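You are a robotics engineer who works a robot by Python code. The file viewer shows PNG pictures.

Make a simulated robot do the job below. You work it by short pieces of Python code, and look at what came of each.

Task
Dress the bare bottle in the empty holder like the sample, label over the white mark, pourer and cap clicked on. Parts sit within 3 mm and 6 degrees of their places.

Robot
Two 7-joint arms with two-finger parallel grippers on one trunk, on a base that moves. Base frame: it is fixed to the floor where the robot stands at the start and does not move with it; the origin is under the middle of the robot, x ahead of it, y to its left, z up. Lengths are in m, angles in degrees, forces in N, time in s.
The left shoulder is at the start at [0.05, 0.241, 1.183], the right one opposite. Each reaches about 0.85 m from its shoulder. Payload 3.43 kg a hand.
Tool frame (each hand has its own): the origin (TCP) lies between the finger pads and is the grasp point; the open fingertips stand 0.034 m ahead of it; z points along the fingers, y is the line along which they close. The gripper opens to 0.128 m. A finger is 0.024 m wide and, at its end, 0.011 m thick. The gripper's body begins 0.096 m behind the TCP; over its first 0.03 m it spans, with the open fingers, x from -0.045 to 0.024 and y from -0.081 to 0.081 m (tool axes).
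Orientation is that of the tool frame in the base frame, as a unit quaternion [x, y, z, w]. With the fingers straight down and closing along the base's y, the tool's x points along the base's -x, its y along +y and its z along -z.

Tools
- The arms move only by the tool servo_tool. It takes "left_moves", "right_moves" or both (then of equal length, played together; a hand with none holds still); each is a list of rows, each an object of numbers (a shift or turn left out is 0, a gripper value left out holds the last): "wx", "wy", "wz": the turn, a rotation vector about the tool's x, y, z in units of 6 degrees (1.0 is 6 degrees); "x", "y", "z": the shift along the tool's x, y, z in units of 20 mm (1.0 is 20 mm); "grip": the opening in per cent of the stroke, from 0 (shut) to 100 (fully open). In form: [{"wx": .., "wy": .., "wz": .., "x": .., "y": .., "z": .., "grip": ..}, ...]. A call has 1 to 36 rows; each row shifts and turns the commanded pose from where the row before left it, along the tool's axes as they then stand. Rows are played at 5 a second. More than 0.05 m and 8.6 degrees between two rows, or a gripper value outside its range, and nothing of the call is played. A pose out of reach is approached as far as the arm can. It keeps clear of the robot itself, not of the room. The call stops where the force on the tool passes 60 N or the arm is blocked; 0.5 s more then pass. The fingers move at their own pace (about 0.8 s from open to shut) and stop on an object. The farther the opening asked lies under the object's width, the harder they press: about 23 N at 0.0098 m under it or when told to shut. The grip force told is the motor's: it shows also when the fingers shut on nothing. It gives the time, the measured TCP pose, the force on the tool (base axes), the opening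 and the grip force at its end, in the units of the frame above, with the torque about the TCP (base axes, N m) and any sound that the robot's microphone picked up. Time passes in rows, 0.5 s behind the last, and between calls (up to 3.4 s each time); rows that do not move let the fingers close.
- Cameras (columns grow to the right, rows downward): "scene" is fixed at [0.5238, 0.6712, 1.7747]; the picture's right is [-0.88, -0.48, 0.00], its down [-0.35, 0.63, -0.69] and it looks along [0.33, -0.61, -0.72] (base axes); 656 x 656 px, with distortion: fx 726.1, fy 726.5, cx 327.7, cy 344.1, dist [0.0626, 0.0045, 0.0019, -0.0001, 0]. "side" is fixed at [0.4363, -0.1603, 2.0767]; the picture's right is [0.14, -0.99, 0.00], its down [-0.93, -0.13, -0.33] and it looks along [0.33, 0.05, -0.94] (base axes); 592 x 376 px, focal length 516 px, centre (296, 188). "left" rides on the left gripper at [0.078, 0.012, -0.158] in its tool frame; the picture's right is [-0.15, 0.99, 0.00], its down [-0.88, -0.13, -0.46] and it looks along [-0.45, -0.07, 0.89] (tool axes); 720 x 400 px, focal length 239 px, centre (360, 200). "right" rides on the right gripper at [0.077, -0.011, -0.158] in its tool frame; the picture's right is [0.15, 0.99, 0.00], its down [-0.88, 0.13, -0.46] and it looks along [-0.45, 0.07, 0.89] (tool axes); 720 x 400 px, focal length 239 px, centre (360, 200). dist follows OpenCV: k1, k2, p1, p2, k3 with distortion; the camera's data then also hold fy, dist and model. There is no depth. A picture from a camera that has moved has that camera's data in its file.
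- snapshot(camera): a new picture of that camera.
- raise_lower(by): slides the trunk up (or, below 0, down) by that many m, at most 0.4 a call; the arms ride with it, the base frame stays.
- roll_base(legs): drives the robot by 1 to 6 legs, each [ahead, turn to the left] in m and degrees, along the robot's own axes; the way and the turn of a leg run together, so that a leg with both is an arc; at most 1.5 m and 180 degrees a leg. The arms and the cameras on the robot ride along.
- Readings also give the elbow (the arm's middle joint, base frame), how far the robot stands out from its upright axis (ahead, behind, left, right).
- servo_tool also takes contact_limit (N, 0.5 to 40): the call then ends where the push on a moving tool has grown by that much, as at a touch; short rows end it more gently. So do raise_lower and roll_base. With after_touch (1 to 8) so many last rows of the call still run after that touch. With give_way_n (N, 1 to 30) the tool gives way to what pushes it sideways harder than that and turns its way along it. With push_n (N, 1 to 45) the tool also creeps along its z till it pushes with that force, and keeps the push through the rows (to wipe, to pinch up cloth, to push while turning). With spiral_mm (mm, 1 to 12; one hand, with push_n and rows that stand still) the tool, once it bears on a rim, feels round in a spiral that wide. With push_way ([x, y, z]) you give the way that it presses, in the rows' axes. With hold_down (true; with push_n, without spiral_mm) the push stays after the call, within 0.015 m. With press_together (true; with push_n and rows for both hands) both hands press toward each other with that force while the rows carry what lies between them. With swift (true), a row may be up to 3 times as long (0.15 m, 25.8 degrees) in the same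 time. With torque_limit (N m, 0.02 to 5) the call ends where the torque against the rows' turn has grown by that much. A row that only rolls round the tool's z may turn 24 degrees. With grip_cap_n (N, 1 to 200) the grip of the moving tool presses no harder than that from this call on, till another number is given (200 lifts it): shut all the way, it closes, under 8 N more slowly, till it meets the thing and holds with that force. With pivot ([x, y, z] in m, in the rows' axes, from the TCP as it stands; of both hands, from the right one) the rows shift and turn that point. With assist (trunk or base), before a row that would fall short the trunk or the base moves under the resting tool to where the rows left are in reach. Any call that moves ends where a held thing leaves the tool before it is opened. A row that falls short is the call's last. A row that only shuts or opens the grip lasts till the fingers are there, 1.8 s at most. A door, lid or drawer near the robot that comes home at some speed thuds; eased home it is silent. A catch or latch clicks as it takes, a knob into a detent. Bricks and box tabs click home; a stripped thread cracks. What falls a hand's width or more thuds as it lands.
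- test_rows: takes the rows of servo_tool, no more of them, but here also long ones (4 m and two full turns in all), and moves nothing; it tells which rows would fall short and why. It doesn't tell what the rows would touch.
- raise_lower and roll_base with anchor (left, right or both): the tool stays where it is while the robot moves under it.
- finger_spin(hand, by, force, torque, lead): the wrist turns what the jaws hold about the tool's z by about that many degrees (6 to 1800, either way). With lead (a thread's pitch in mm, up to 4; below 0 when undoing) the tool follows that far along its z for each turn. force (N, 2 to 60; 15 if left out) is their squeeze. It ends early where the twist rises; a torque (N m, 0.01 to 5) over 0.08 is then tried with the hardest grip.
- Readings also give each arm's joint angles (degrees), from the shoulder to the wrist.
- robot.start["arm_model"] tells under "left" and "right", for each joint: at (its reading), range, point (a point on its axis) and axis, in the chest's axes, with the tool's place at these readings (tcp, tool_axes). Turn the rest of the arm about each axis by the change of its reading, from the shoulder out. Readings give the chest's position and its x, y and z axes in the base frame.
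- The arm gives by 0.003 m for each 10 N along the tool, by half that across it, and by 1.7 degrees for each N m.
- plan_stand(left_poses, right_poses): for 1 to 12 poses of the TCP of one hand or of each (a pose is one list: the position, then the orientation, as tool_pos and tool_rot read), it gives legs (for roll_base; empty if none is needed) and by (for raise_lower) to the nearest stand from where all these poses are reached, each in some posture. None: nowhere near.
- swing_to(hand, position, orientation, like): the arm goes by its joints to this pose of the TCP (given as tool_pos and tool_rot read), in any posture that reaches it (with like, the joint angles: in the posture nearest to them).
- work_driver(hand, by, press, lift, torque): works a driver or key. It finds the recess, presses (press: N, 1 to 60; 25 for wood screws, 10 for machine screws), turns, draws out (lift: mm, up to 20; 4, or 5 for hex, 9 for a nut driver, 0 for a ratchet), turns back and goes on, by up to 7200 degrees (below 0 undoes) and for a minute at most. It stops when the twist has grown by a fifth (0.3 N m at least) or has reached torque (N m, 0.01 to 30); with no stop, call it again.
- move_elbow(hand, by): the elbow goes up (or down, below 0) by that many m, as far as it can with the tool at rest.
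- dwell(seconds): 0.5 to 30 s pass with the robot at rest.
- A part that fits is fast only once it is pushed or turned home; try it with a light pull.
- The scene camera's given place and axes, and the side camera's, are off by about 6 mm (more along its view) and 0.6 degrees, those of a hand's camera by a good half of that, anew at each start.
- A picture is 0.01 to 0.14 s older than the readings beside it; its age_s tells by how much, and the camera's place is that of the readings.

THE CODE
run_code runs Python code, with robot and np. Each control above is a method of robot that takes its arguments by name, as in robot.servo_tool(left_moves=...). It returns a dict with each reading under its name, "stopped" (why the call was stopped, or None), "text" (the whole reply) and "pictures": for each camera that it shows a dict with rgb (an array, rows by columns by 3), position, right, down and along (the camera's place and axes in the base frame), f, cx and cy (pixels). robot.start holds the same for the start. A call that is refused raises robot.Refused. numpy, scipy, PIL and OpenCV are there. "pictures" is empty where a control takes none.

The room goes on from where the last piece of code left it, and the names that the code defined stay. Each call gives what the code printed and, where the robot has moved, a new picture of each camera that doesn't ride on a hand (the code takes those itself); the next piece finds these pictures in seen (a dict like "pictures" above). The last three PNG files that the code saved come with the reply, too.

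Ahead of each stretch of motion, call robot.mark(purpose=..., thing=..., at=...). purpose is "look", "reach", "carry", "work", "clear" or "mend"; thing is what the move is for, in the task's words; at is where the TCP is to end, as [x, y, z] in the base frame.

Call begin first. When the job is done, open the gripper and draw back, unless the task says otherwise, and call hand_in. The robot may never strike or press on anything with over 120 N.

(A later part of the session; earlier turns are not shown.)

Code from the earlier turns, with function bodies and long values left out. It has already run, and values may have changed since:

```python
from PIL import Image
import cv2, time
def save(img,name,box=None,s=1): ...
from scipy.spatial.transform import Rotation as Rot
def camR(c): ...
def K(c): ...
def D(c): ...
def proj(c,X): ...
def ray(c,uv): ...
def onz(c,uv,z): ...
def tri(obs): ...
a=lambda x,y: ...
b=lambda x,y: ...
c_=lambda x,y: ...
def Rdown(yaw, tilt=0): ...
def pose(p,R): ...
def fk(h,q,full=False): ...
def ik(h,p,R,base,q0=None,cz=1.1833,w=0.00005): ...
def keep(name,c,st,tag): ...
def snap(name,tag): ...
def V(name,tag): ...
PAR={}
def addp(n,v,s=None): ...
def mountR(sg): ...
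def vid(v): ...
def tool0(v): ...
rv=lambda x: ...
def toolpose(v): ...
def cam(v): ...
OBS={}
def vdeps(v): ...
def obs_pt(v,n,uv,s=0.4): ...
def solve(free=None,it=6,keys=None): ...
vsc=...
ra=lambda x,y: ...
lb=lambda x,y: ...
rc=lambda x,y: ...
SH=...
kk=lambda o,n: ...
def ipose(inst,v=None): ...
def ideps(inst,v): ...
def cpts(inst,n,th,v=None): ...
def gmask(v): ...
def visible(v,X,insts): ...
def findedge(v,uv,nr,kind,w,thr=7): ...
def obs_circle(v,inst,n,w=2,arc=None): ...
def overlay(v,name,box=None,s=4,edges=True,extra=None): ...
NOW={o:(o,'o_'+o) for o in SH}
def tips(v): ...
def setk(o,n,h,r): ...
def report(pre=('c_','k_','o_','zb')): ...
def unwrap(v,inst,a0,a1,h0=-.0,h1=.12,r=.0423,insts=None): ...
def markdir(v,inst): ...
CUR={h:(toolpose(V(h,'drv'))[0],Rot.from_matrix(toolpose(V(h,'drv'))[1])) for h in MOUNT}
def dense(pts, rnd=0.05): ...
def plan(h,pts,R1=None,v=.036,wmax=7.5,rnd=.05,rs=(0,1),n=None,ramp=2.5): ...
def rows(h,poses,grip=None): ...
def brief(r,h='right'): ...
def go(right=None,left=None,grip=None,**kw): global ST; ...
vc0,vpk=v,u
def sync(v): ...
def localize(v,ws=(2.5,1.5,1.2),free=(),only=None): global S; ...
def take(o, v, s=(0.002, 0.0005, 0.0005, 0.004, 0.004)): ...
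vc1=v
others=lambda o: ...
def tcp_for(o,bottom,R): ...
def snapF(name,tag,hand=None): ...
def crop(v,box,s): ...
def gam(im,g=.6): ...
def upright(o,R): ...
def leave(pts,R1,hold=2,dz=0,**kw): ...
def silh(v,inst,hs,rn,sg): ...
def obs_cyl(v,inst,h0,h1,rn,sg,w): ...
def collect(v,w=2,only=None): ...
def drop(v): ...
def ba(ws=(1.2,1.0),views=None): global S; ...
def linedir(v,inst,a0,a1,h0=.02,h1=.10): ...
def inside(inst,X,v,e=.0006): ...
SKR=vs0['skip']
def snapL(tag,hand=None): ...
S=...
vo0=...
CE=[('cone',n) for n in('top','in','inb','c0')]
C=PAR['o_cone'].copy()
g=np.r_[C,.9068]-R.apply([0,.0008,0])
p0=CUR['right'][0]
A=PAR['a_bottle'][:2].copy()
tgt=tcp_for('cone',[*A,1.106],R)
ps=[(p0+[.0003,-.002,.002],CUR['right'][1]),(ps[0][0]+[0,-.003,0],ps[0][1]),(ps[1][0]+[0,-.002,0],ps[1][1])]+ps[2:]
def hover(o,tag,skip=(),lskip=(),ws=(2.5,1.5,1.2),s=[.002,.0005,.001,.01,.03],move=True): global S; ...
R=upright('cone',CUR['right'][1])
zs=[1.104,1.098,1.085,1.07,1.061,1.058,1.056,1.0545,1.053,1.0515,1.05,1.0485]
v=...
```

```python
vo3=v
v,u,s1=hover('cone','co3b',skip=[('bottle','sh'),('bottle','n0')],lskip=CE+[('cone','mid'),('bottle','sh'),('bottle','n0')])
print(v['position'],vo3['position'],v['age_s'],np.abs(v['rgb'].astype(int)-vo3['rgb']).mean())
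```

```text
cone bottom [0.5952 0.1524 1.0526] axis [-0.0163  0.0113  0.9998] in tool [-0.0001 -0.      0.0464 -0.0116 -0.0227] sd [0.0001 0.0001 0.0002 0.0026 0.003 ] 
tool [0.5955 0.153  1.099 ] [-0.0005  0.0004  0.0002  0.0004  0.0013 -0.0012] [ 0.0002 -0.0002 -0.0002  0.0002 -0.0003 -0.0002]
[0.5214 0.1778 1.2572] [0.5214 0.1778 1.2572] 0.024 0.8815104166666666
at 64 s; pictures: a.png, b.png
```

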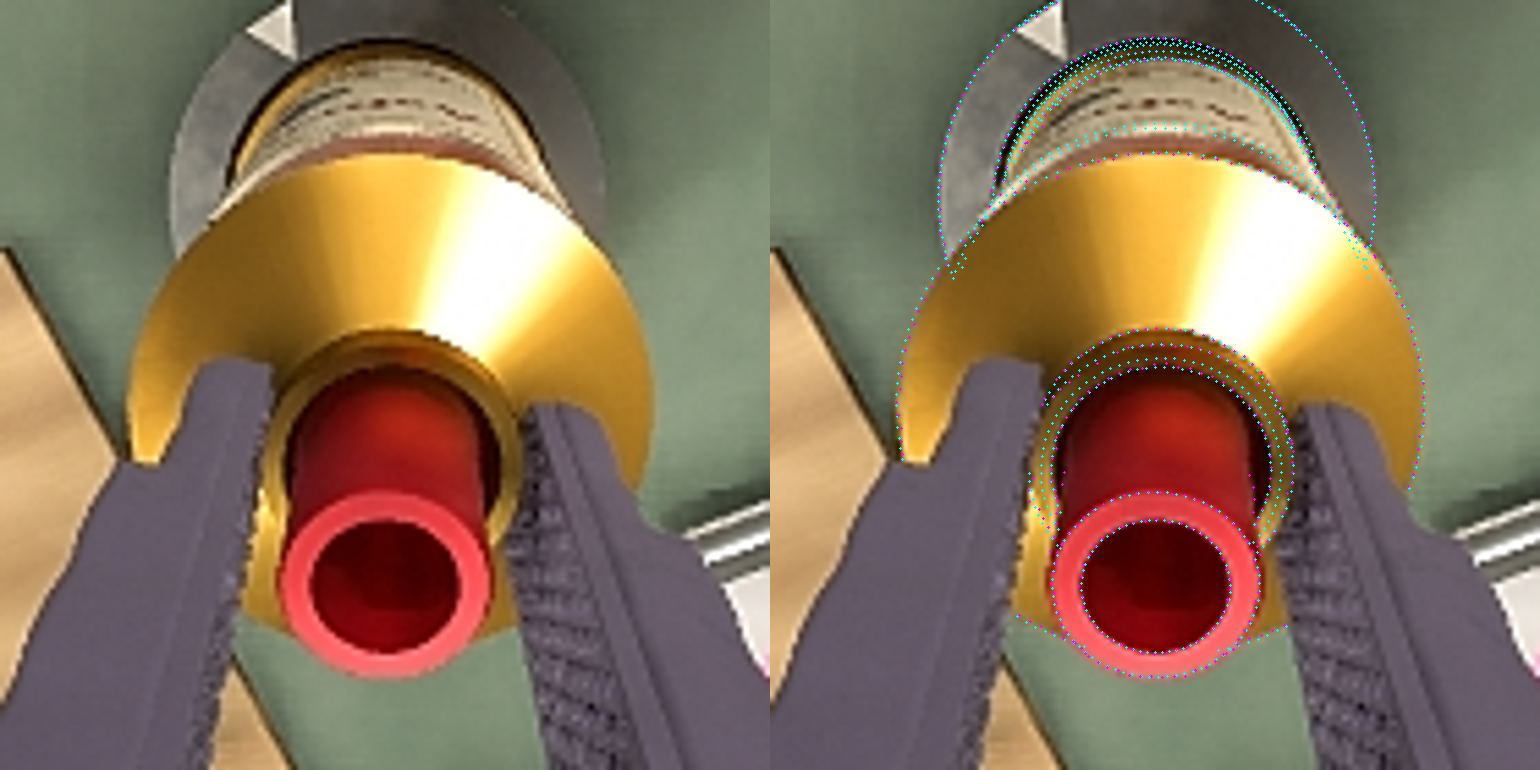

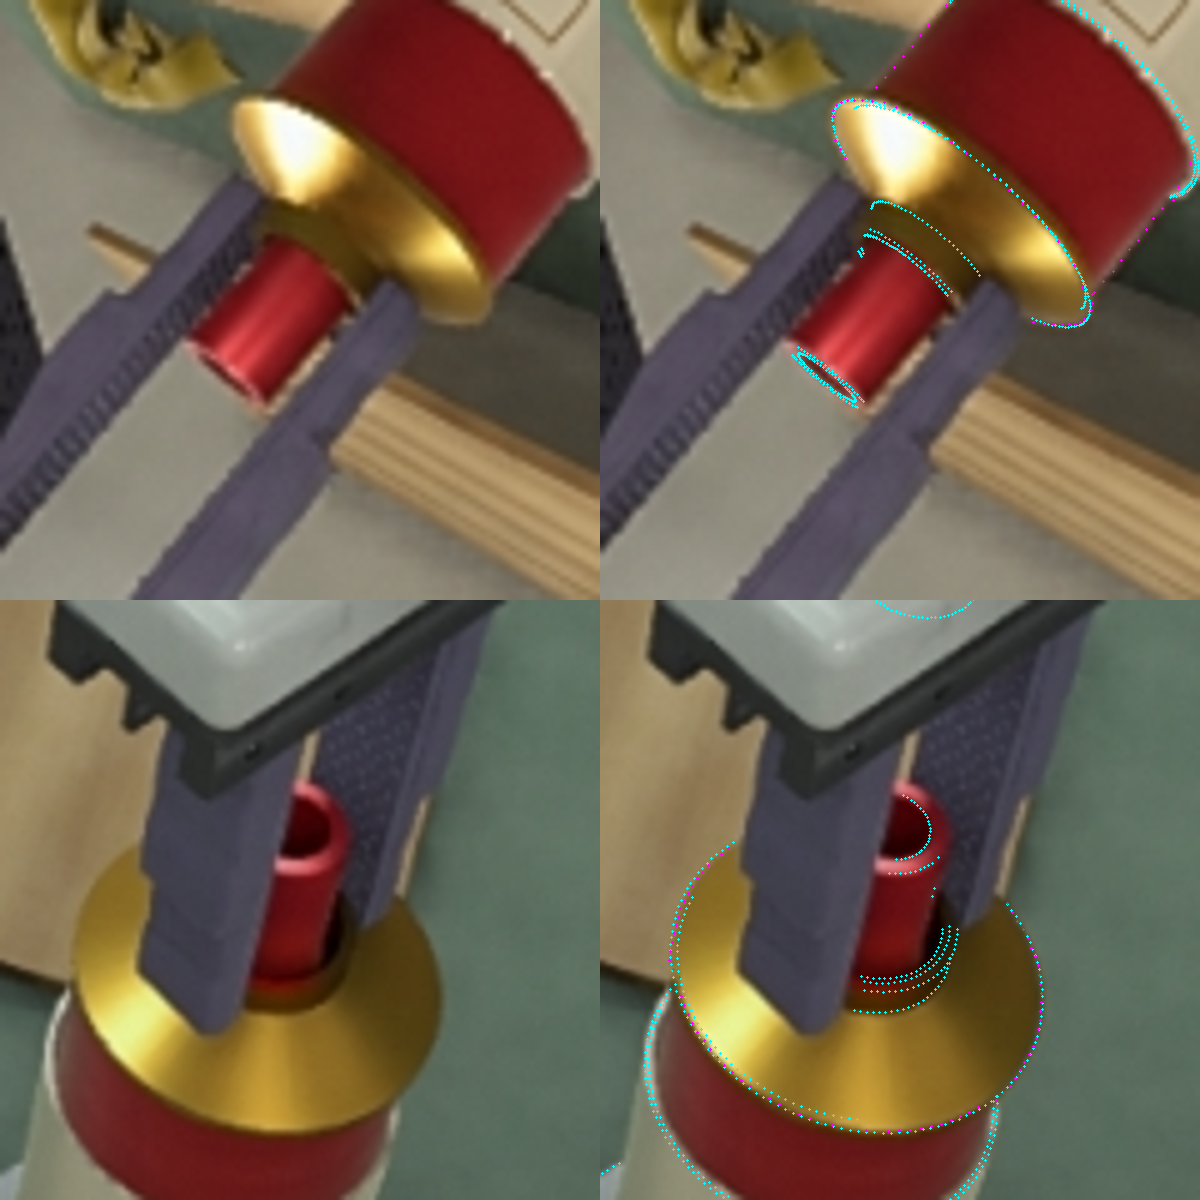

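```python
sync(v);R=upright('cone',CUR['right'][1]);g=tcp_for('cone',[*(A+[-.0002,.0001]),1.0527],R)
robot.mark(purpose='clear',thing='gold shoulder',at=[*map(float,g)])
go([(g,R)]*3,grip={2:.060})
p0=CUR['right'][0].copy();G=PAR['o_ring'].copy();print(PAR['p_shelf_nl'],PAR['p_shelf_nr'])
ps=plan('right',[[p0[0],p0[1],1.175],[G[0]-.012,G[1]+.005,1.09],[*G,.96],[*G,.899]],Rdown(7),rnd=[.03,.07,.03],rs=(.12,.6))
ps+=[ps[-1]]
print([(round(np.linalg.norm(p[:2]-A),3),round(p[0]-G[0],3),round(p[2]-.034,3)) for p,_ in ps])
t=robot.test_rows(right_moves=rows('right',ps))['text'];print(t)
if 'fall short' not in t:
    robot.mark(purpose='reach',thing='dark neck ring',at=[*map(float,G),.895])
    go(ps)
    addp('a_cone',[*A,1.0525,0,0],[.002,.002,.002,.03,.03]);NOW['cone']=('cone','a_cone')
    v=snap('right','ri0');v['insts']=list(NOW.values());v['skip']=SKR+CE+[('cone','mid')];localize(v,only=['cork','cap','ring','pourer']);vr0=v
    ASK=[('sleeve','mid'),('sleeve','inb'),('cone','mid'),('cone','in'),('cone','inb'),('bottle','sh'),('bottle','n0')]
    def check(tag,free,skip=()):
        global S
        u=snapL(tag);s1=snapF('scene',tag);s2=snapF('side',tag)
        for x in(u,s1,s2): x['skip']=list(x.get('skip',SKR))+ASK+list(skip)
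        s1['only']=s2['only']=[o for o,n in NOW.values() if n[0] in 'ab']
        for w in(2,1.3,1.):
            for x in(u,s1,s2): collect(x,w)
            S=solve(free=[vid(u)]+free,keys=[k for x in(u,s1,s2) for k in x['ed']])
        for x in(u,s1,s2):
            for k in x['ed']: OBS.pop(k,None)
        for n in free: print(n,(PAR[n]*1e3).round(1),(S[n]*1e3).round(1))
        bs=[(u,(285,140,385,240),5),(s1,(430,405,530,505),5),(s2,(122,232,172,282),10)]
        Image.fromarray(np.vstack([np.hstack([crop(*b_) for b_ in bs]),np.hstack([overlay(b_[0],None,*b_[1:]) for b_ in bs])])).save('b.png')
        return u,s1,s2
    addp('b_bottle',PAR['a_bottle'],.002);NOW['bottle']=('bottle','b_bottle')
    check('ri0',['a_cone','b_bottle'])
    overlay(v,'a.png',(100,0,660,280),2.6)
```

```text
t 65.5 pos [0.5971, 0.152, 1.0989] err mm [-0.4  0.3 -0.2] rot err [-0.07  0.09  0.09] F [1.2, -0.4, -0.3] T [-0.02, -0.01, 0.03] w 0.0596 gf 0.1 q [119.3, 12.5, -102.1, 82.8, -59.6, 89.2, -69.6]
    ['left_mean force: [-0.22, -0.33, 0.11]', 'right_mean force: [0.15, 0.29, 0.26]', "right joints allow a turn about the tool's z of: [270.0, -110.0]", 'chest position: [0.1673, 0.0291, 1.1832]', 'stops so far: 1']
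[0.8377 0.1624 1.0191] [ 0.8893 -0.282   1.0177]
[(np.float64(0.001), np.float64(-0.198), np.float64(1.079)), (np.float64(0.001), np.float64(-0.198), np.float64(1.108)), (np.float64(0.018), np.float64(-0.186), np.float64(1.134)), (np.float64(0.052), np.float64(-0.161), np.float64(1.124)), (np.float64(0.086), np.float64(-0.138), np.float64(1.113)), (np.float64(0.12), np.float64(-0.114), np.float64(1.103)), (np.float64(0.154), np.float64(-0.09), np.float64(1.092)), (np.float64(0.188), np.float64(-0.066), np.float64(1.081)), (np.float64(0.221), np.float64(-0.042), np.float64(1.068)), (np.float64(0.249), np.float64(-0.022), np.float64(1.046)), (np.float64(0.266), np.float64(-0.01), np.float64(1.014)), (np.float64(0.272), np.float64(-0.005), np.float64(0.979)), (np.float64(0.275), np.float64(-0.002), np.float64(0.944)), (np.float64(0.277), np.float64(-0.0), np.float64(0.908)), (np.float64(0.277), np.float64(0.0), np.float64(0.879)), (np.float64(0.277), np.float64(0.0), np.float64(0.865)), (np.float64(0.277), np.float64(0.0), np.float64(0.865))]
every row is in reach
t 69.0 pos [0.7966, -0.0412, 0.8969] err mm [ 1.5  0.3 -2.1] rot err [-0.24  0.1   0.22] F [0.7, 0.6, 0.3] T [0.03, -0.04, -0.02] w 0.0596 gf 0.0 q [94.2, 34.1, -107.9, 67.5, -80.7, 77.4, -137.2]
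    ["right joints allow a turn about the tool's z of: [320.0, -30.0]", 'chest position: [0.1681, 0.0296, 1.1839]', 'stops so far: 1']
tool [ 0.7957 -0.0405  0.8967] -cur [ 0.6  1.1 -2.3] [-0.24  0.22  0.22] sd [0.1 0.1 0.1 1.2 1.1 0.8] corr [-0.1 -0.2 -0.1  0.4 -0.1 -0.5]
a_cone [ 596.   151.6 1052.     5.5   -1.5] [0.1 0.1 0.1 2.9 3.1]
b_bottle [596.6 151.6 866.5] [0.1 0.1 0.2]
at 69 s; pictures: scene, side, b.png, a.png
```

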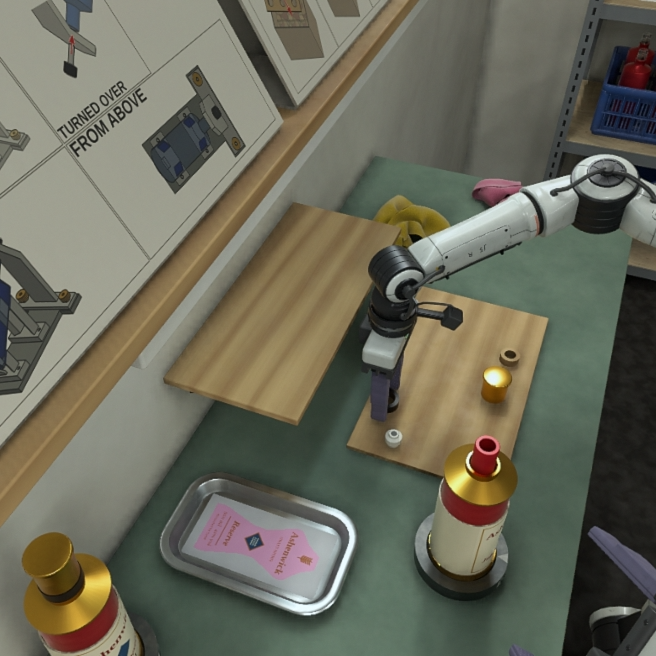

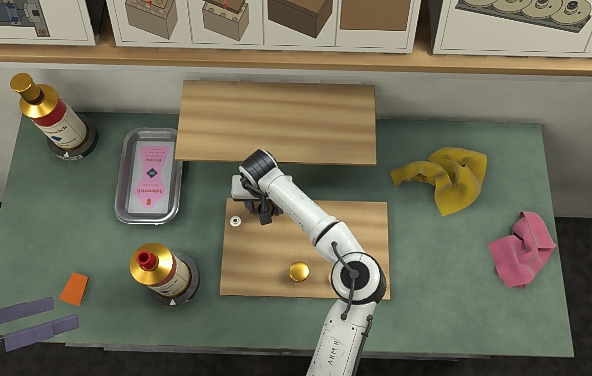

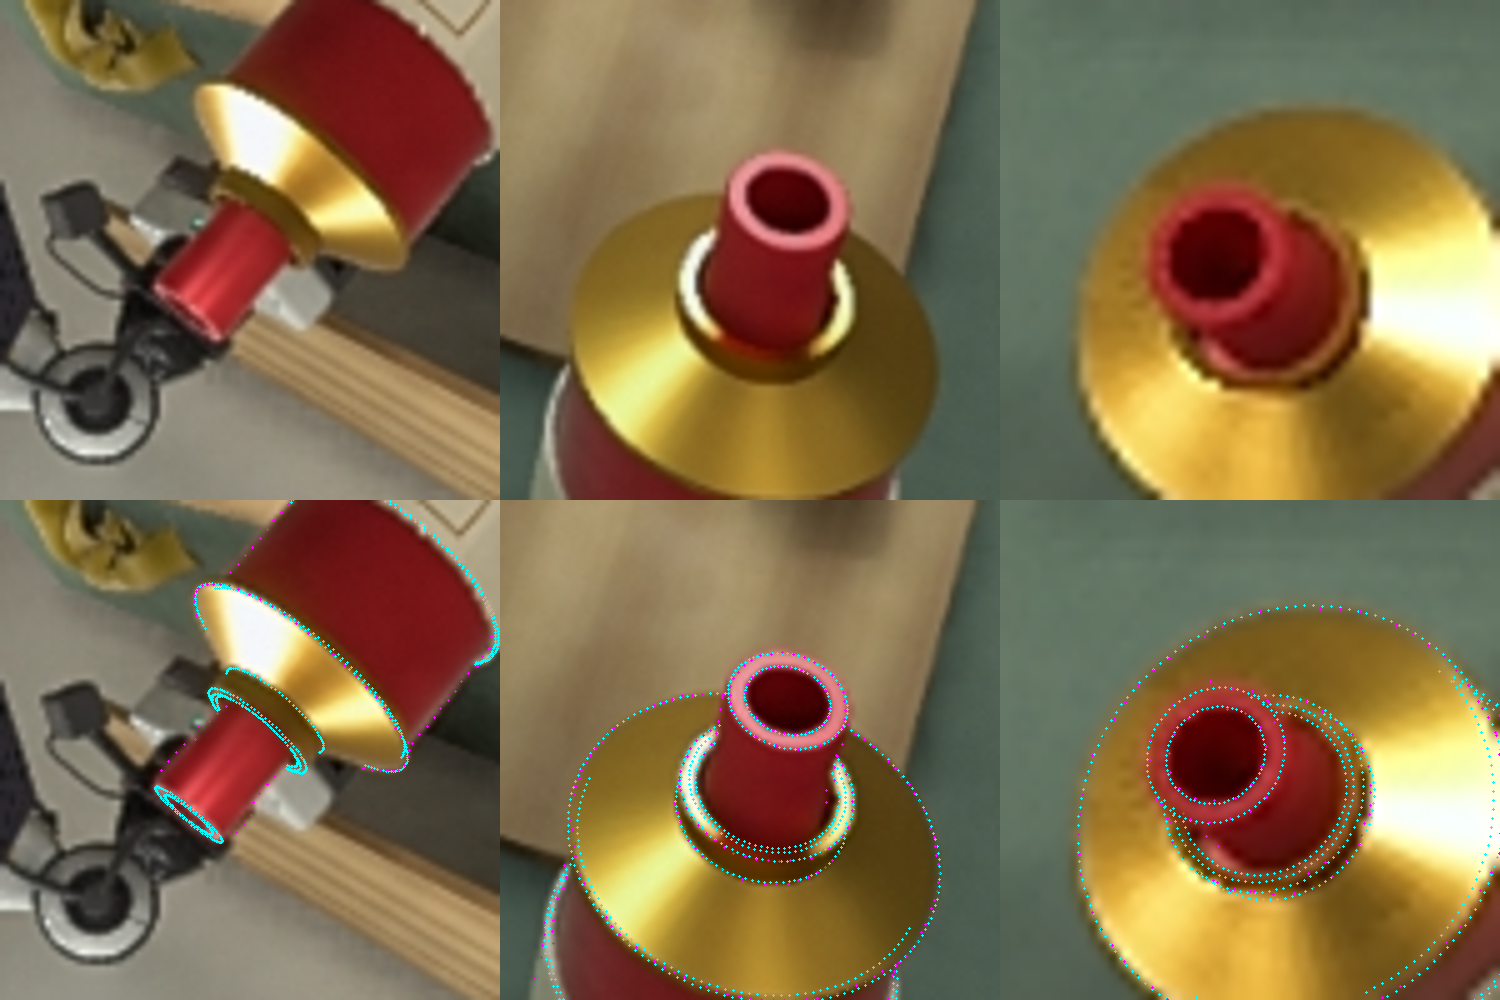

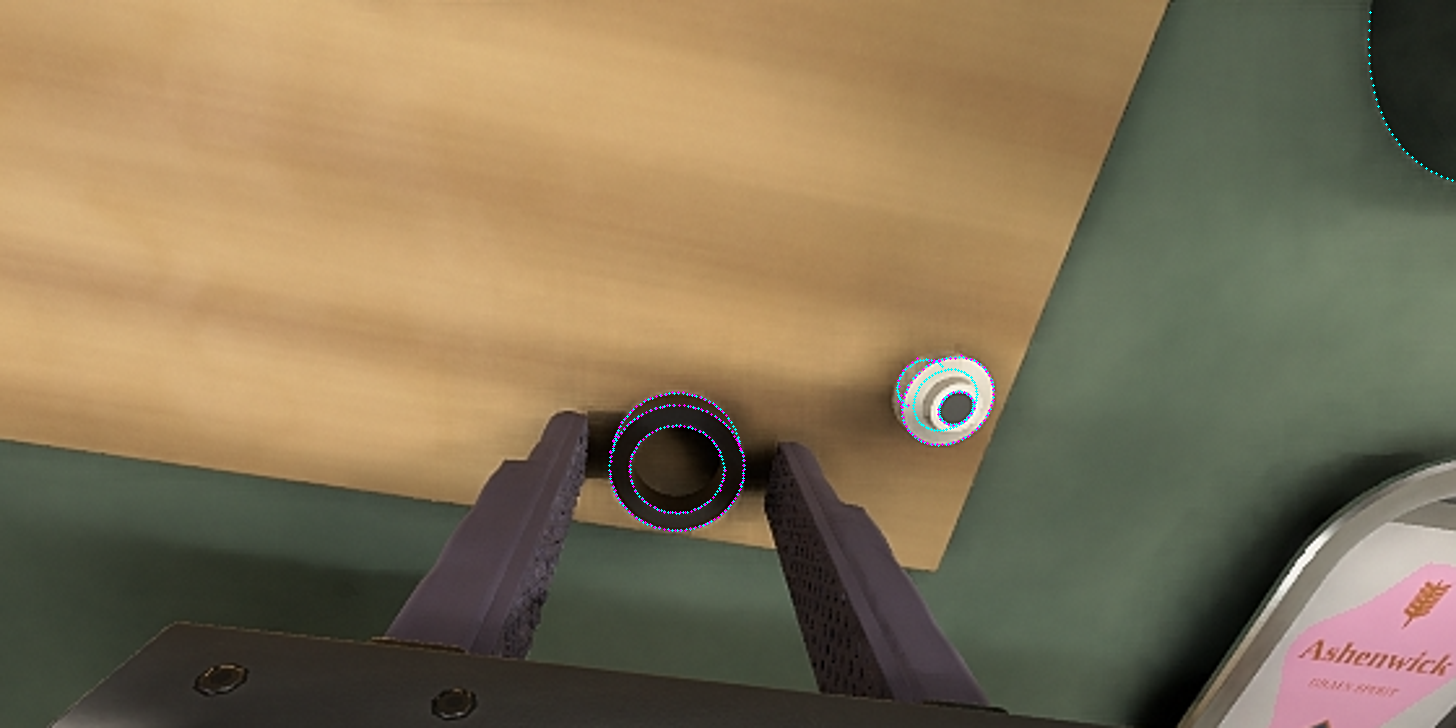

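```python
def sync(v,k=1.):
    p,R=toolpose(v);p0,R0_=CUR['right'];CUR['right']=(p0+k*(p-p0),Rot.from_rotvec(k*(Rot.from_matrix(R)*R0_.inv()).as_rotvec())*R0_)
sync(vr0,.6);R=Rdown(7);g=np.r_[G,.8952]
go([(g,R)]*2,grip={1:0})
SH['ring']['inb']=(0,0,'e');addp('k_ring_inb',[0,.0146],[1e-5,.002])
v=snap('right','ri1');v['insts']=list(NOW.values());v['skip']=vr0['skip'];localize(v,only=['ring','pourer','holder']);vr1=v
take('ring',v);localize(v,(1.5,1.2),['t_ring'],only=['ring','pourer','holder']);Image.fromarray(gam(overlay(v,None,(310,120,500,225),8))).save('a.png');drop(v)
sync(v,.6);p0=CUR['right'][0];R=upright('ring',Rdown(5));A=PAR['b_bottle'][:2].copy();tgt=tcp_for('ring',[*A,1.1125],R)
ps=plan('right',[[p0[0]-.004,p0[1],.99],[p0[0]-.06,p0[1]+.05,1.19],[*tgt[:2],1.195],tgt],R,rnd=[.04,.09,.025],rs=(.3,.8))
print([(round(np.linalg.norm(p[:2]-A),3),round(p[2]-.036,3)) for p,_ in ps])
print(robot.test_rows(right_moves=rows('right',ps))['text'])
```

```text
t 70.4 pos [0.7963, -0.0415, 0.895] err mm [ 1.2  0.  -0.2] rot err [ 0.01 -0.23  0.22] F [1.3, -0.5, 0.2] T [-0.02, 0.01, 0.01] w 0.0406 gf 22.9 q [94.1, 34.6, -107.9, 68.2, -81.1, 76.7, -137.0]
    ["right joints allow a turn about the tool's z of: [310.0, -30.0]", 'chest position: [0.168, 0.0296, 1.1839]', 'stops so far: 1']
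tool [ 0.7955 -0.0415  0.8936] -cur [ 0.4  0.  -1.6] [ 0.06 -0.17  0.25] sd [0.1 0.  0.1 1.  0.9 0.4] corr [ 0.1  0.1 -1.   1.   0.4  0.8]
where it stood, in the tool [ 0.5 -0.  34.6]
tool [ 0.7955 -0.0415  0.8936] -cur [ 0.4  0.  -1.6] [ 0.06 -0.17  0.25] sd [0.1 0.  0.1 1.  0.9 0.4] corr [ 0.1  0.1 -1.   1.   0.4  0.8]
t_ring [ 0.4 -0.1 35.  -0.5  4.9] [0.1 0.1 0.3 3.4 3.2]
[(np.float64(0.277), np.float64(0.872)), (np.float64(0.276), np.float64(0.899)), (np.float64(0.274), np.float64(0.933)), (np.float64(0.268), np.float64(0.967)), (np.float64(0.257), np.float64(0.999)), (np.float64(0.245), np.float64(1.031)), (np.float64(0.233), np.float64(1.063)), (np.float64(0.22), np.float64(1.094)), (np.float64(0.199), np.float64(1.121)), (np.float64(0.172), np.float64(1.142)), (np.float64(0.14), np.float64(1.153)), (np.float64(0.106), np.float64(1.156)), (np.float64(0.071), np.float64(1.157)), (np.float64(0.037), np.float64(1.158)), (np.float64(0.005), np.float64(1.151)), (np.float64(0.0), np.float64(1.125)), (np.float64(0.0), np.float64(1.112))]
every row is in reach
at 70 s; pictures: scene, side, a.png
```

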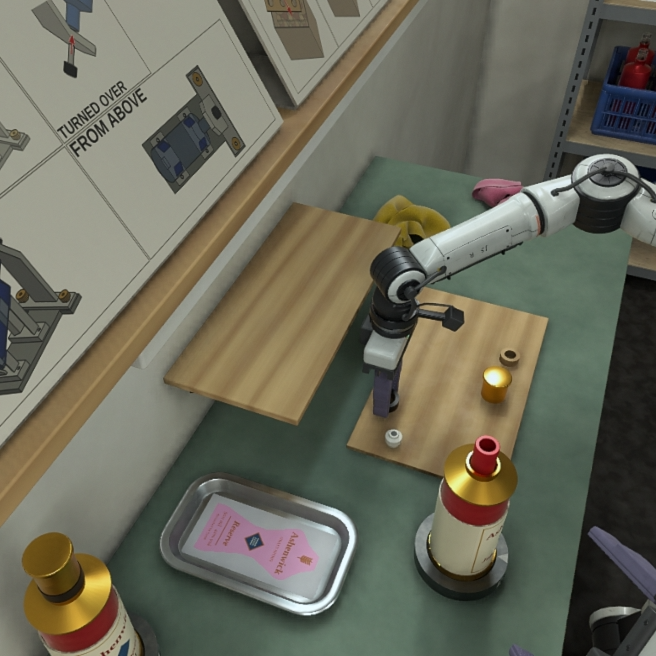

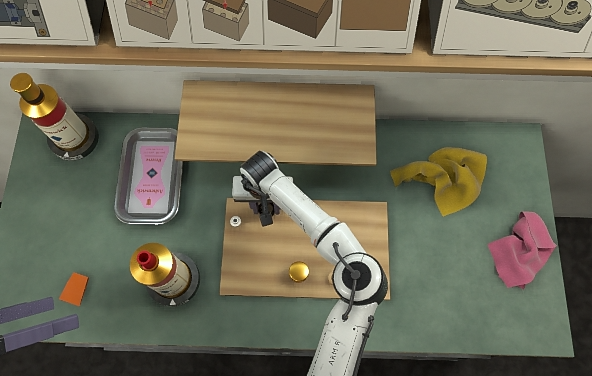

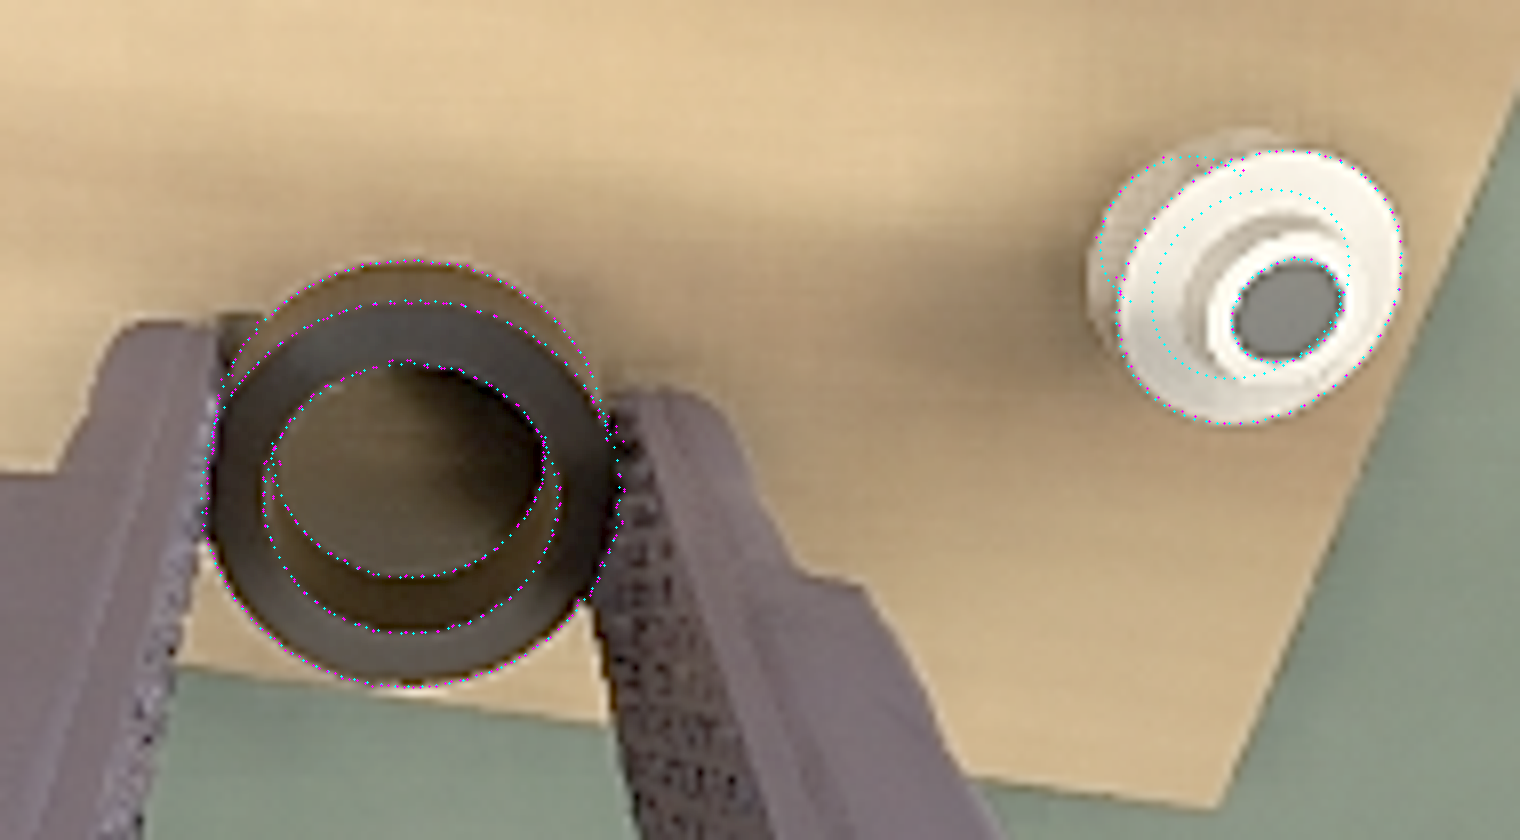

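```python
ps=ps[:-1]+[(tgt+[0,0,d],R) for d in(.005,.0015,0)]
robot.mark(purpose='carry',thing='dark neck ring',at=[*map(float,tgt[:2]),1.109])
go(ps)
v,u,s1=hover('ring','ri2',skip=ASK,lskip=ASK+[('ring','in'),('ring','inb')]);print(A,CUR['right'][0])
```

```text
t 74.4 pos [0.5976, 0.1506, 1.149] err mm [ 0.9 -1.1  1.5] rot err [ 0.02 -0.18 -0.19] F [-0.7, -1.2, 0.4] T [0.01, 0.0, -0.02] w 0.0406 gf 22.8 q [121.1, 11.7, -95.7, 78.9, -60.8, 96.6, -99.2]
    ["right joints allow a turn about the tool's z of: [300.0, -80.0]", 'chest position: [0.1681, 0.0296, 1.1837]', 'stops so far: 1']
ring bottom [0.5966 0.1511 1.1139] axis [-0.0064 -0.0008  1.    ] in tool [ 0.0002 -0.      0.0352 -0.0008  0.0025] sd [0.0001 0.0001 0.0002 0.0051 0.0046] 
tool [0.5965 0.1512 1.1491] [-0.0002  0.      0.0003 -0.0002 -0.0011 -0.0002] [ 0.0003 -0.0001 -0.0003 -0.0001  0.0001  0.0001]
[0.5966 0.1516] [0.5967 0.1517 1.1475]
at 74 s; pictures: scene, side, a.png, b.png
```

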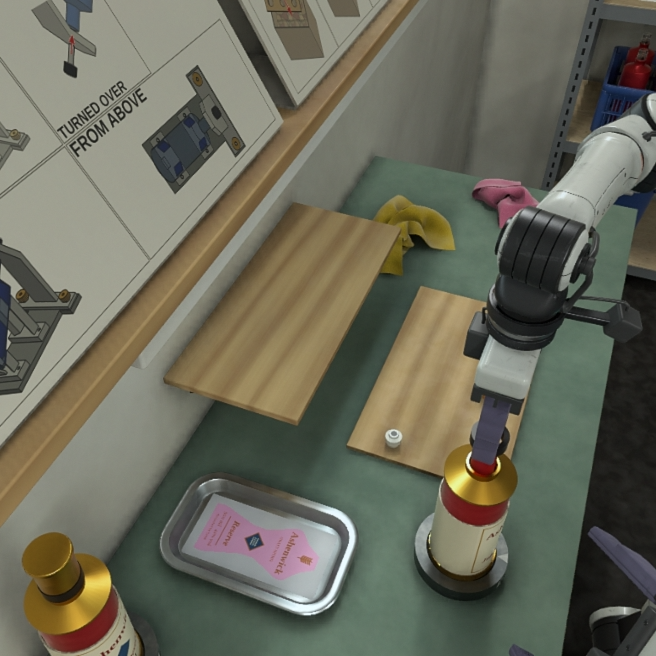

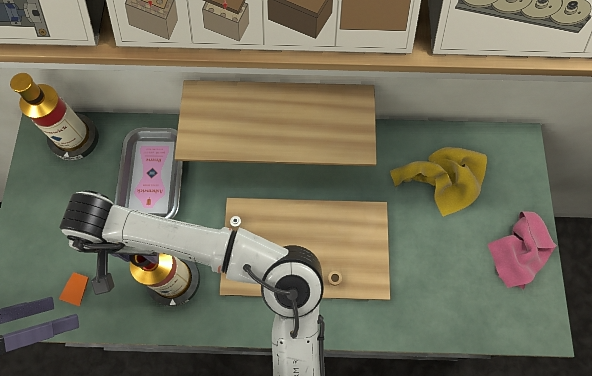

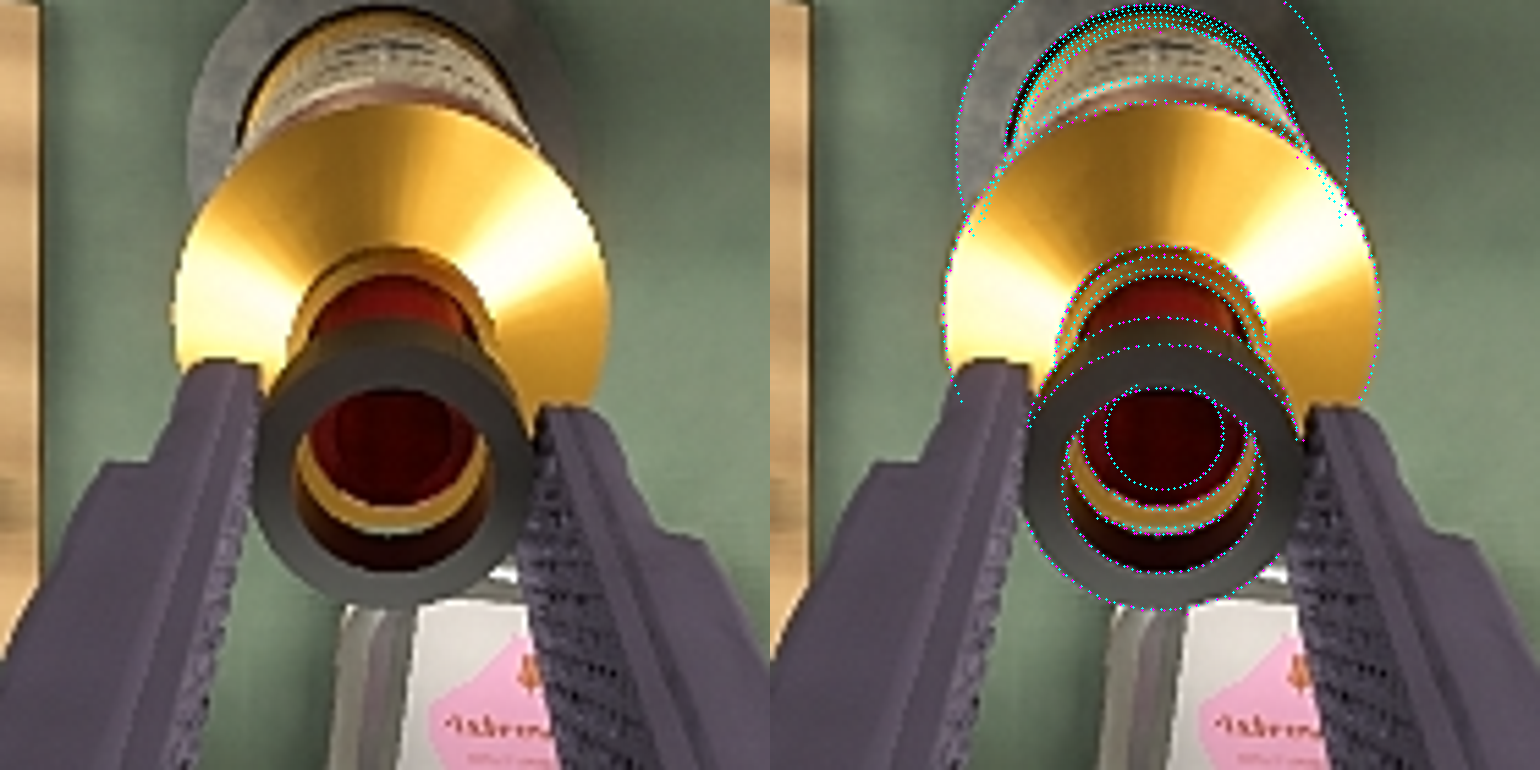

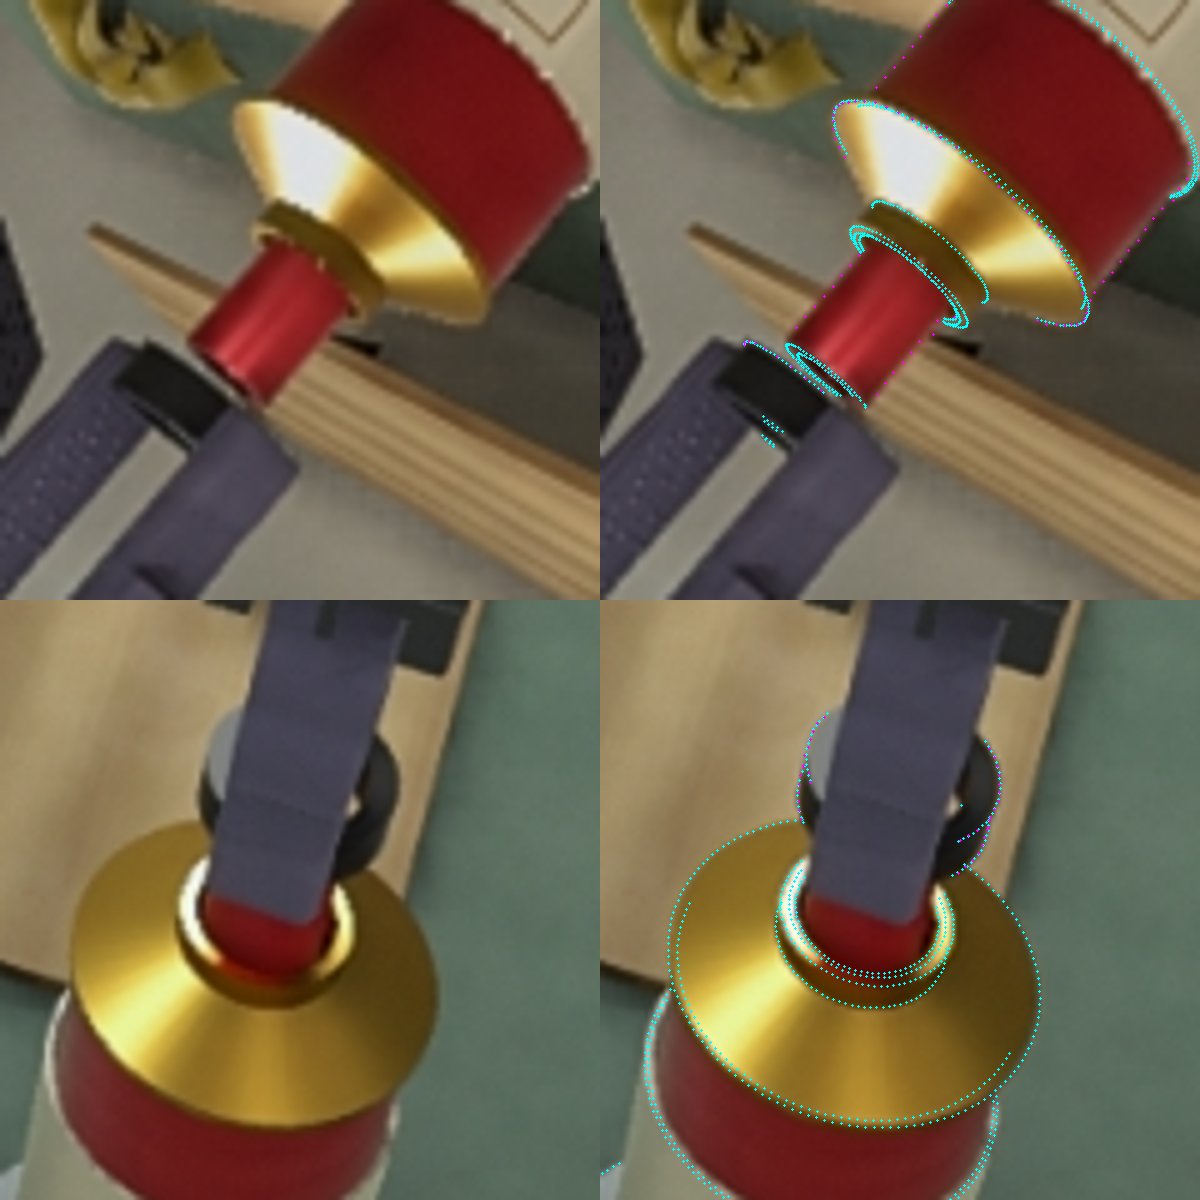

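```python
sync(v,.6);R=upright('ring',CUR['right'][1])
zs=[1.111,1.109,1.1075,1.106,1.104,1.10,1.09,1.081,1.078,1.076,1.0745,1.0733,1.0722,1.0712]
go([(tcp_for('ring',[*A,z],R),R) for z in zs],contact_limit=4)
v,u,s1=hover('ring','ri3',skip=ASK+[('ring','inb')],lskip=ASK+[('ring','in'),('ring','inb')]);print(A,CUR['right'][0])
```

```text
t 78.4 pos [0.5969, 0.1521, 1.108] err mm [0.2 0.4 1.6] rot err [-0.31  0.13 -0.18] F [1.1, 0.7, 0.6] T [0.01, -0.03, -0.01] w 0.0406 gf 23.0 q [118.2, 12.5, -98.3, 82.8, -62.6, 92.1, -97.9]
    ["right joints allow a turn about the tool's z of: [300.0, -80.0]", 'chest position: [0.168, 0.0296, 1.1839]', 'stops so far: 1', "stopped in row 14 (right hand): the force on the tool changed by as much as was asked; the commanded pose now lies on the row's line, as far along as the tool got"]
ring bottom [0.5967 0.1518 1.0736] axis [0.0084 0.0027 1.    ] in tool [ 0.0004 -0.0001  0.0351 -0.0022  0.0087] sd [0.0001 0.0001 0.0002 0.0065 0.0068] 
tool [0.597  0.1521 1.1088] [ 0.0006 -0.0005  0.0008  0.0005 -0.001  -0.    ] [ 0.0002 -0.0002 -0.0003  0.0002 -0.0004 -0.0001]
[0.5966 0.1516] [0.5969 0.1521 1.108 ]
at 78 s; pictures: scene, side, a.png, b.png
```

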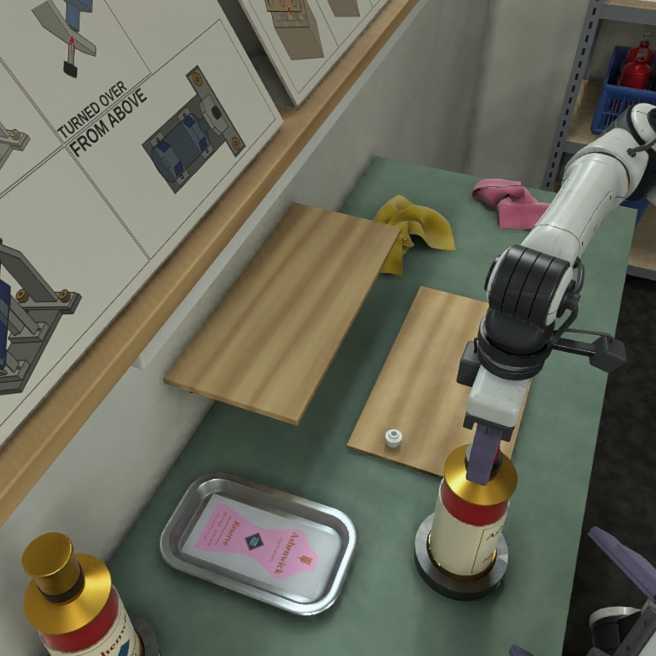

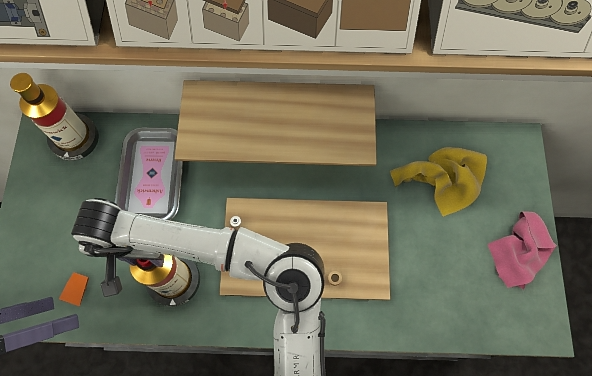

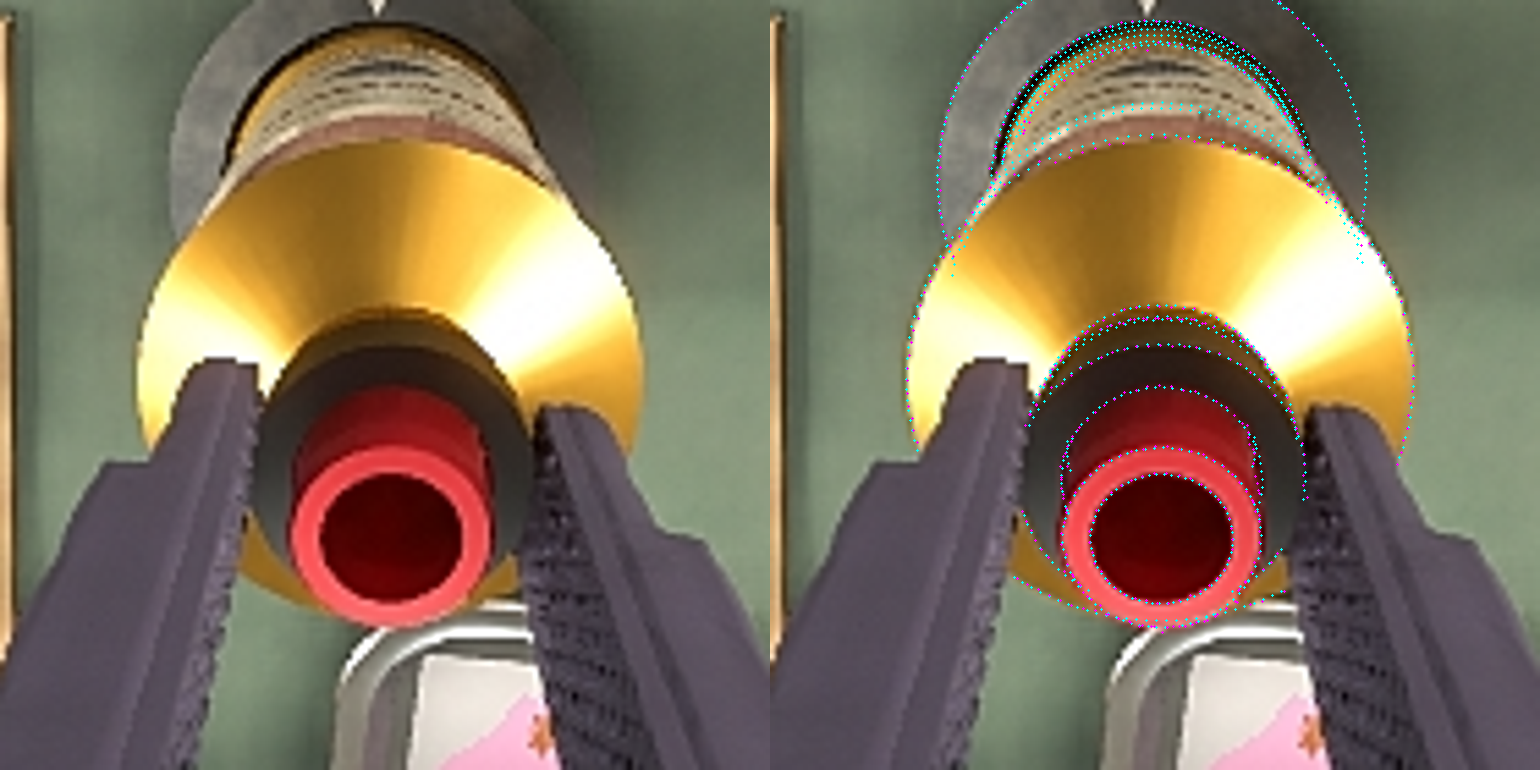

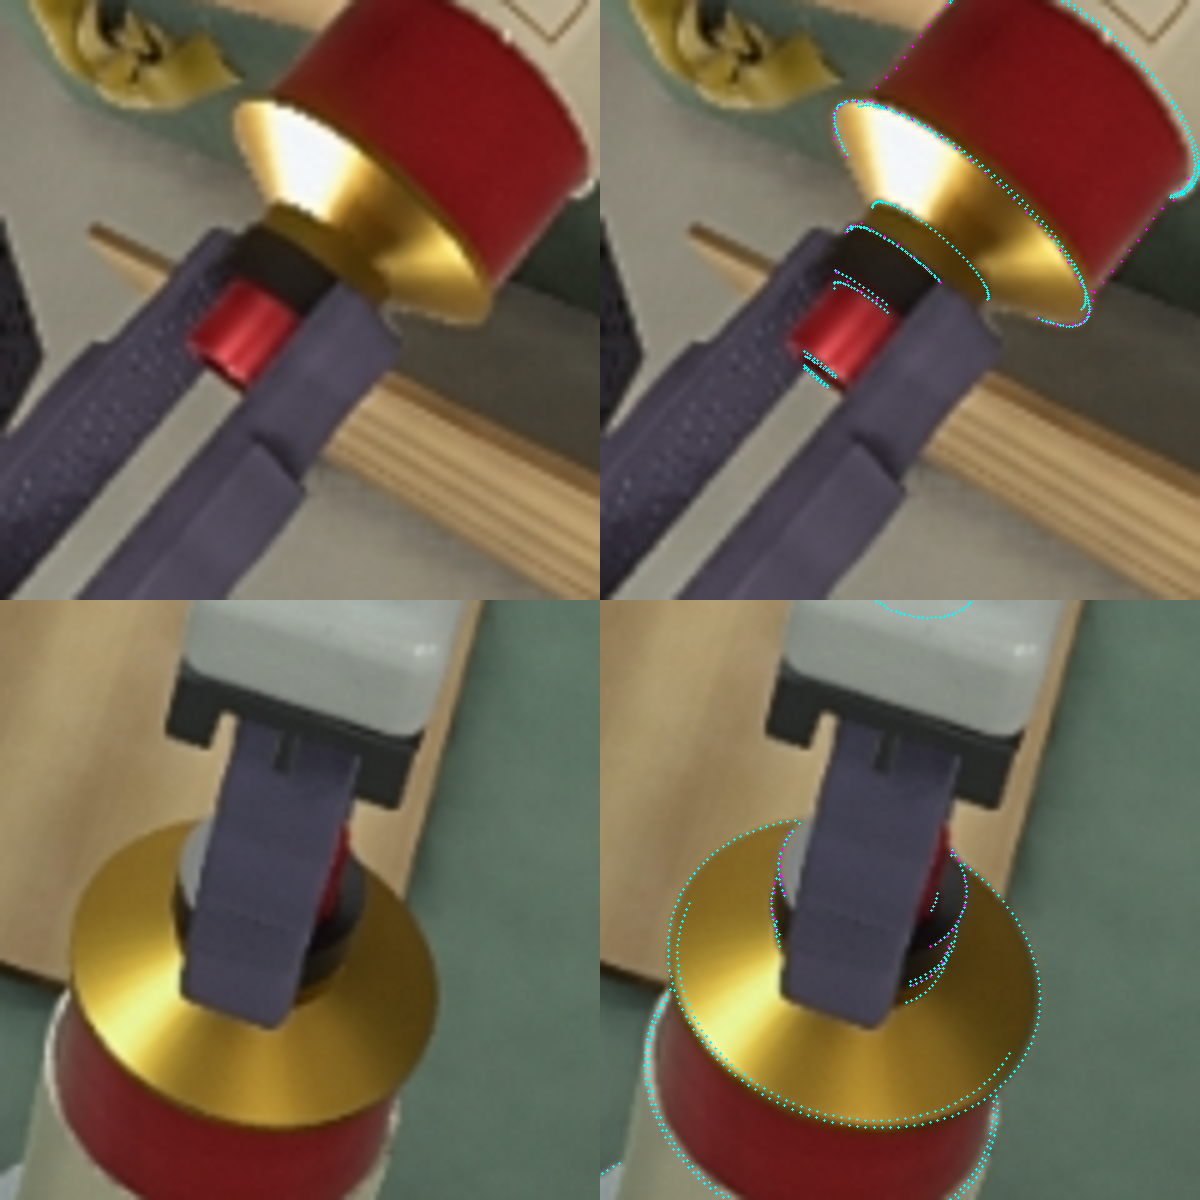

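```python
sync(v);p0=CUR['right'][0].copy();Q=PAR['o_pourer'].copy()
ps=leave([[p0[0],p0[1],1.175],[Q[0]-.004,Q[1]+.003,1.11],[*Q,.912]],Rdown(0),hold=1,rnd=[.03,.09],rs=(.12,.6));ps+=[(np.r_[Q,.907],Rdown(0))]
print([(round(np.linalg.norm(p[:2]-A),3),round(p[2]-.034,3)) for p,_ in ps])
t=robot.test_rows(right_moves=rows('right',ps))['text'];print(t)
if 'fall short' not in t:
    robot.mark(purpose='clear',thing='dark neck ring',at=[*map(float,p0)])
    go(ps[:1],grip={0:.056})
    robot.mark(purpose='reach',thing='pourer',at=[*map(float,Q),.904])
    go(ps[1:],grip={6:.044})
    addp('a_ring',[*A,1.0736],.002);NOW['ring']=('ring','a_ring')
    v=snap('right','po0');v['insts']=list(NOW.values());v['skip']=SKR+ASK;localize(v,only=['cork','cap','pourer','holder','sleeve']);vp0=v
    ASK+=[('ring','inb'),('cone','top')]
    check('po0',['a_ring','a_cone','b_bottle'])
    overlay(v,'a.png',(0,0,720,280),2.2)
    def around(x,X,r,size,ov=False):
        c=proj(cam(x),X)[0];k=int(x['f']*r/((X-cam(x)['position'])@cam(x)['along']));bx=(int(c[0])-k,int(c[1])-k,int(c[0])+k,int(c[1])+k)
        return cv2.resize(overlay(x,None,bx,size/2/k) if ov else crop(x,bx,size/2/k),(size,size))
    X=np.r_[Q,.872];xs=[vsc,vpk,vc0,vc1]
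    Image.fromarray(np.vstack([np.hstack([around(x,X,.027,380,ov) for x in xs]) for ov in(0,1)])).save('c.png')
```

```text
[(np.float64(0.001), np.float64(1.075)), (np.float64(0.001), np.float64(1.089)), (np.float64(0.001), np.float64(1.117)), (np.float64(0.025), np.float64(1.133)), (np.float64(0.058), np.float64(1.122)), (np.float64(0.091), np.float64(1.111)), (np.float64(0.124), np.float64(1.099)), (np.float64(0.153), np.float64(1.081)), (np.float64(0.177), np.float64(1.055)), (np.float64(0.191), np.float64(1.024)), (np.float64(0.196), np.float64(0.989)), (np.float64(0.197), np.float64(0.955)), (np.float64(0.198), np.float64(0.92)), (np.float64(0.199), np.float64(0.892)), (np.float64(0.199), np.float64(0.878)), (np.float64(0.199), np.float64(0.873))]
every row is in reach
t 79.1 pos [0.5969, 0.1522, 1.1079] err mm [-0.1  0.1 -0.9] rot err [-0.1  -0.1  -0.08] F [-0.2, -0.3, -0.5] T [0.0, 0.03, -0.01] w 0.0558 gf 0.0 q [118.2, 12.5, -98.3, 82.8, -62.6, 92.1, -97.8]
    ['left_mean force: [0.06, 0.18, -0.39]', 'right_mean force: [0.36, 0.39, 0.02]', "right joints allow a turn about the tool's z of: [300.0, -80.0]", 'chest position: [0.168, 0.0296, 1.1839]', 'stops so far: 1']
t 82.5 pos [0.7517, 0.0289, 0.9054] err mm [ 0.1  2.  -1.6] rot err [0.11 0.   0.23] F [-0.1, -1.2, -0.1] T [0.0, -0.03, 0.01] w 0.0434 gf 0.1 q [97.0, 28.4, -109.6, 74.7, -79.5, 75.9, -118.1]
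    ["right joints allow a turn about the tool's z of: [300.0, -50.0]", 'chest position: [0.168, 0.0295, 1.1838]', 'stops so far: 1']
tool [0.7509 0.0283 0.9061] -cur [-0.7  1.4 -0.9] [0.08 0.03 0.15] sd [0.  0.1 0.1 0.6 0.7 0.2] corr [ 0.  -0.5  0.  -1.5  0.6 -1.9]
a_ring [ 596.7  151.5 1073.4] [0.1 0.1 0.2]
a_cone [ 596.2  151.6 1052.2    8.8    0. ] [0.1 0.1 0.1 3.2 3.6]
b_bottle [596.5 151.6 866.5] [0.1 0.1 0.2]
at 82 s; pictures: scene, side, b.png, a.png, c.png
```

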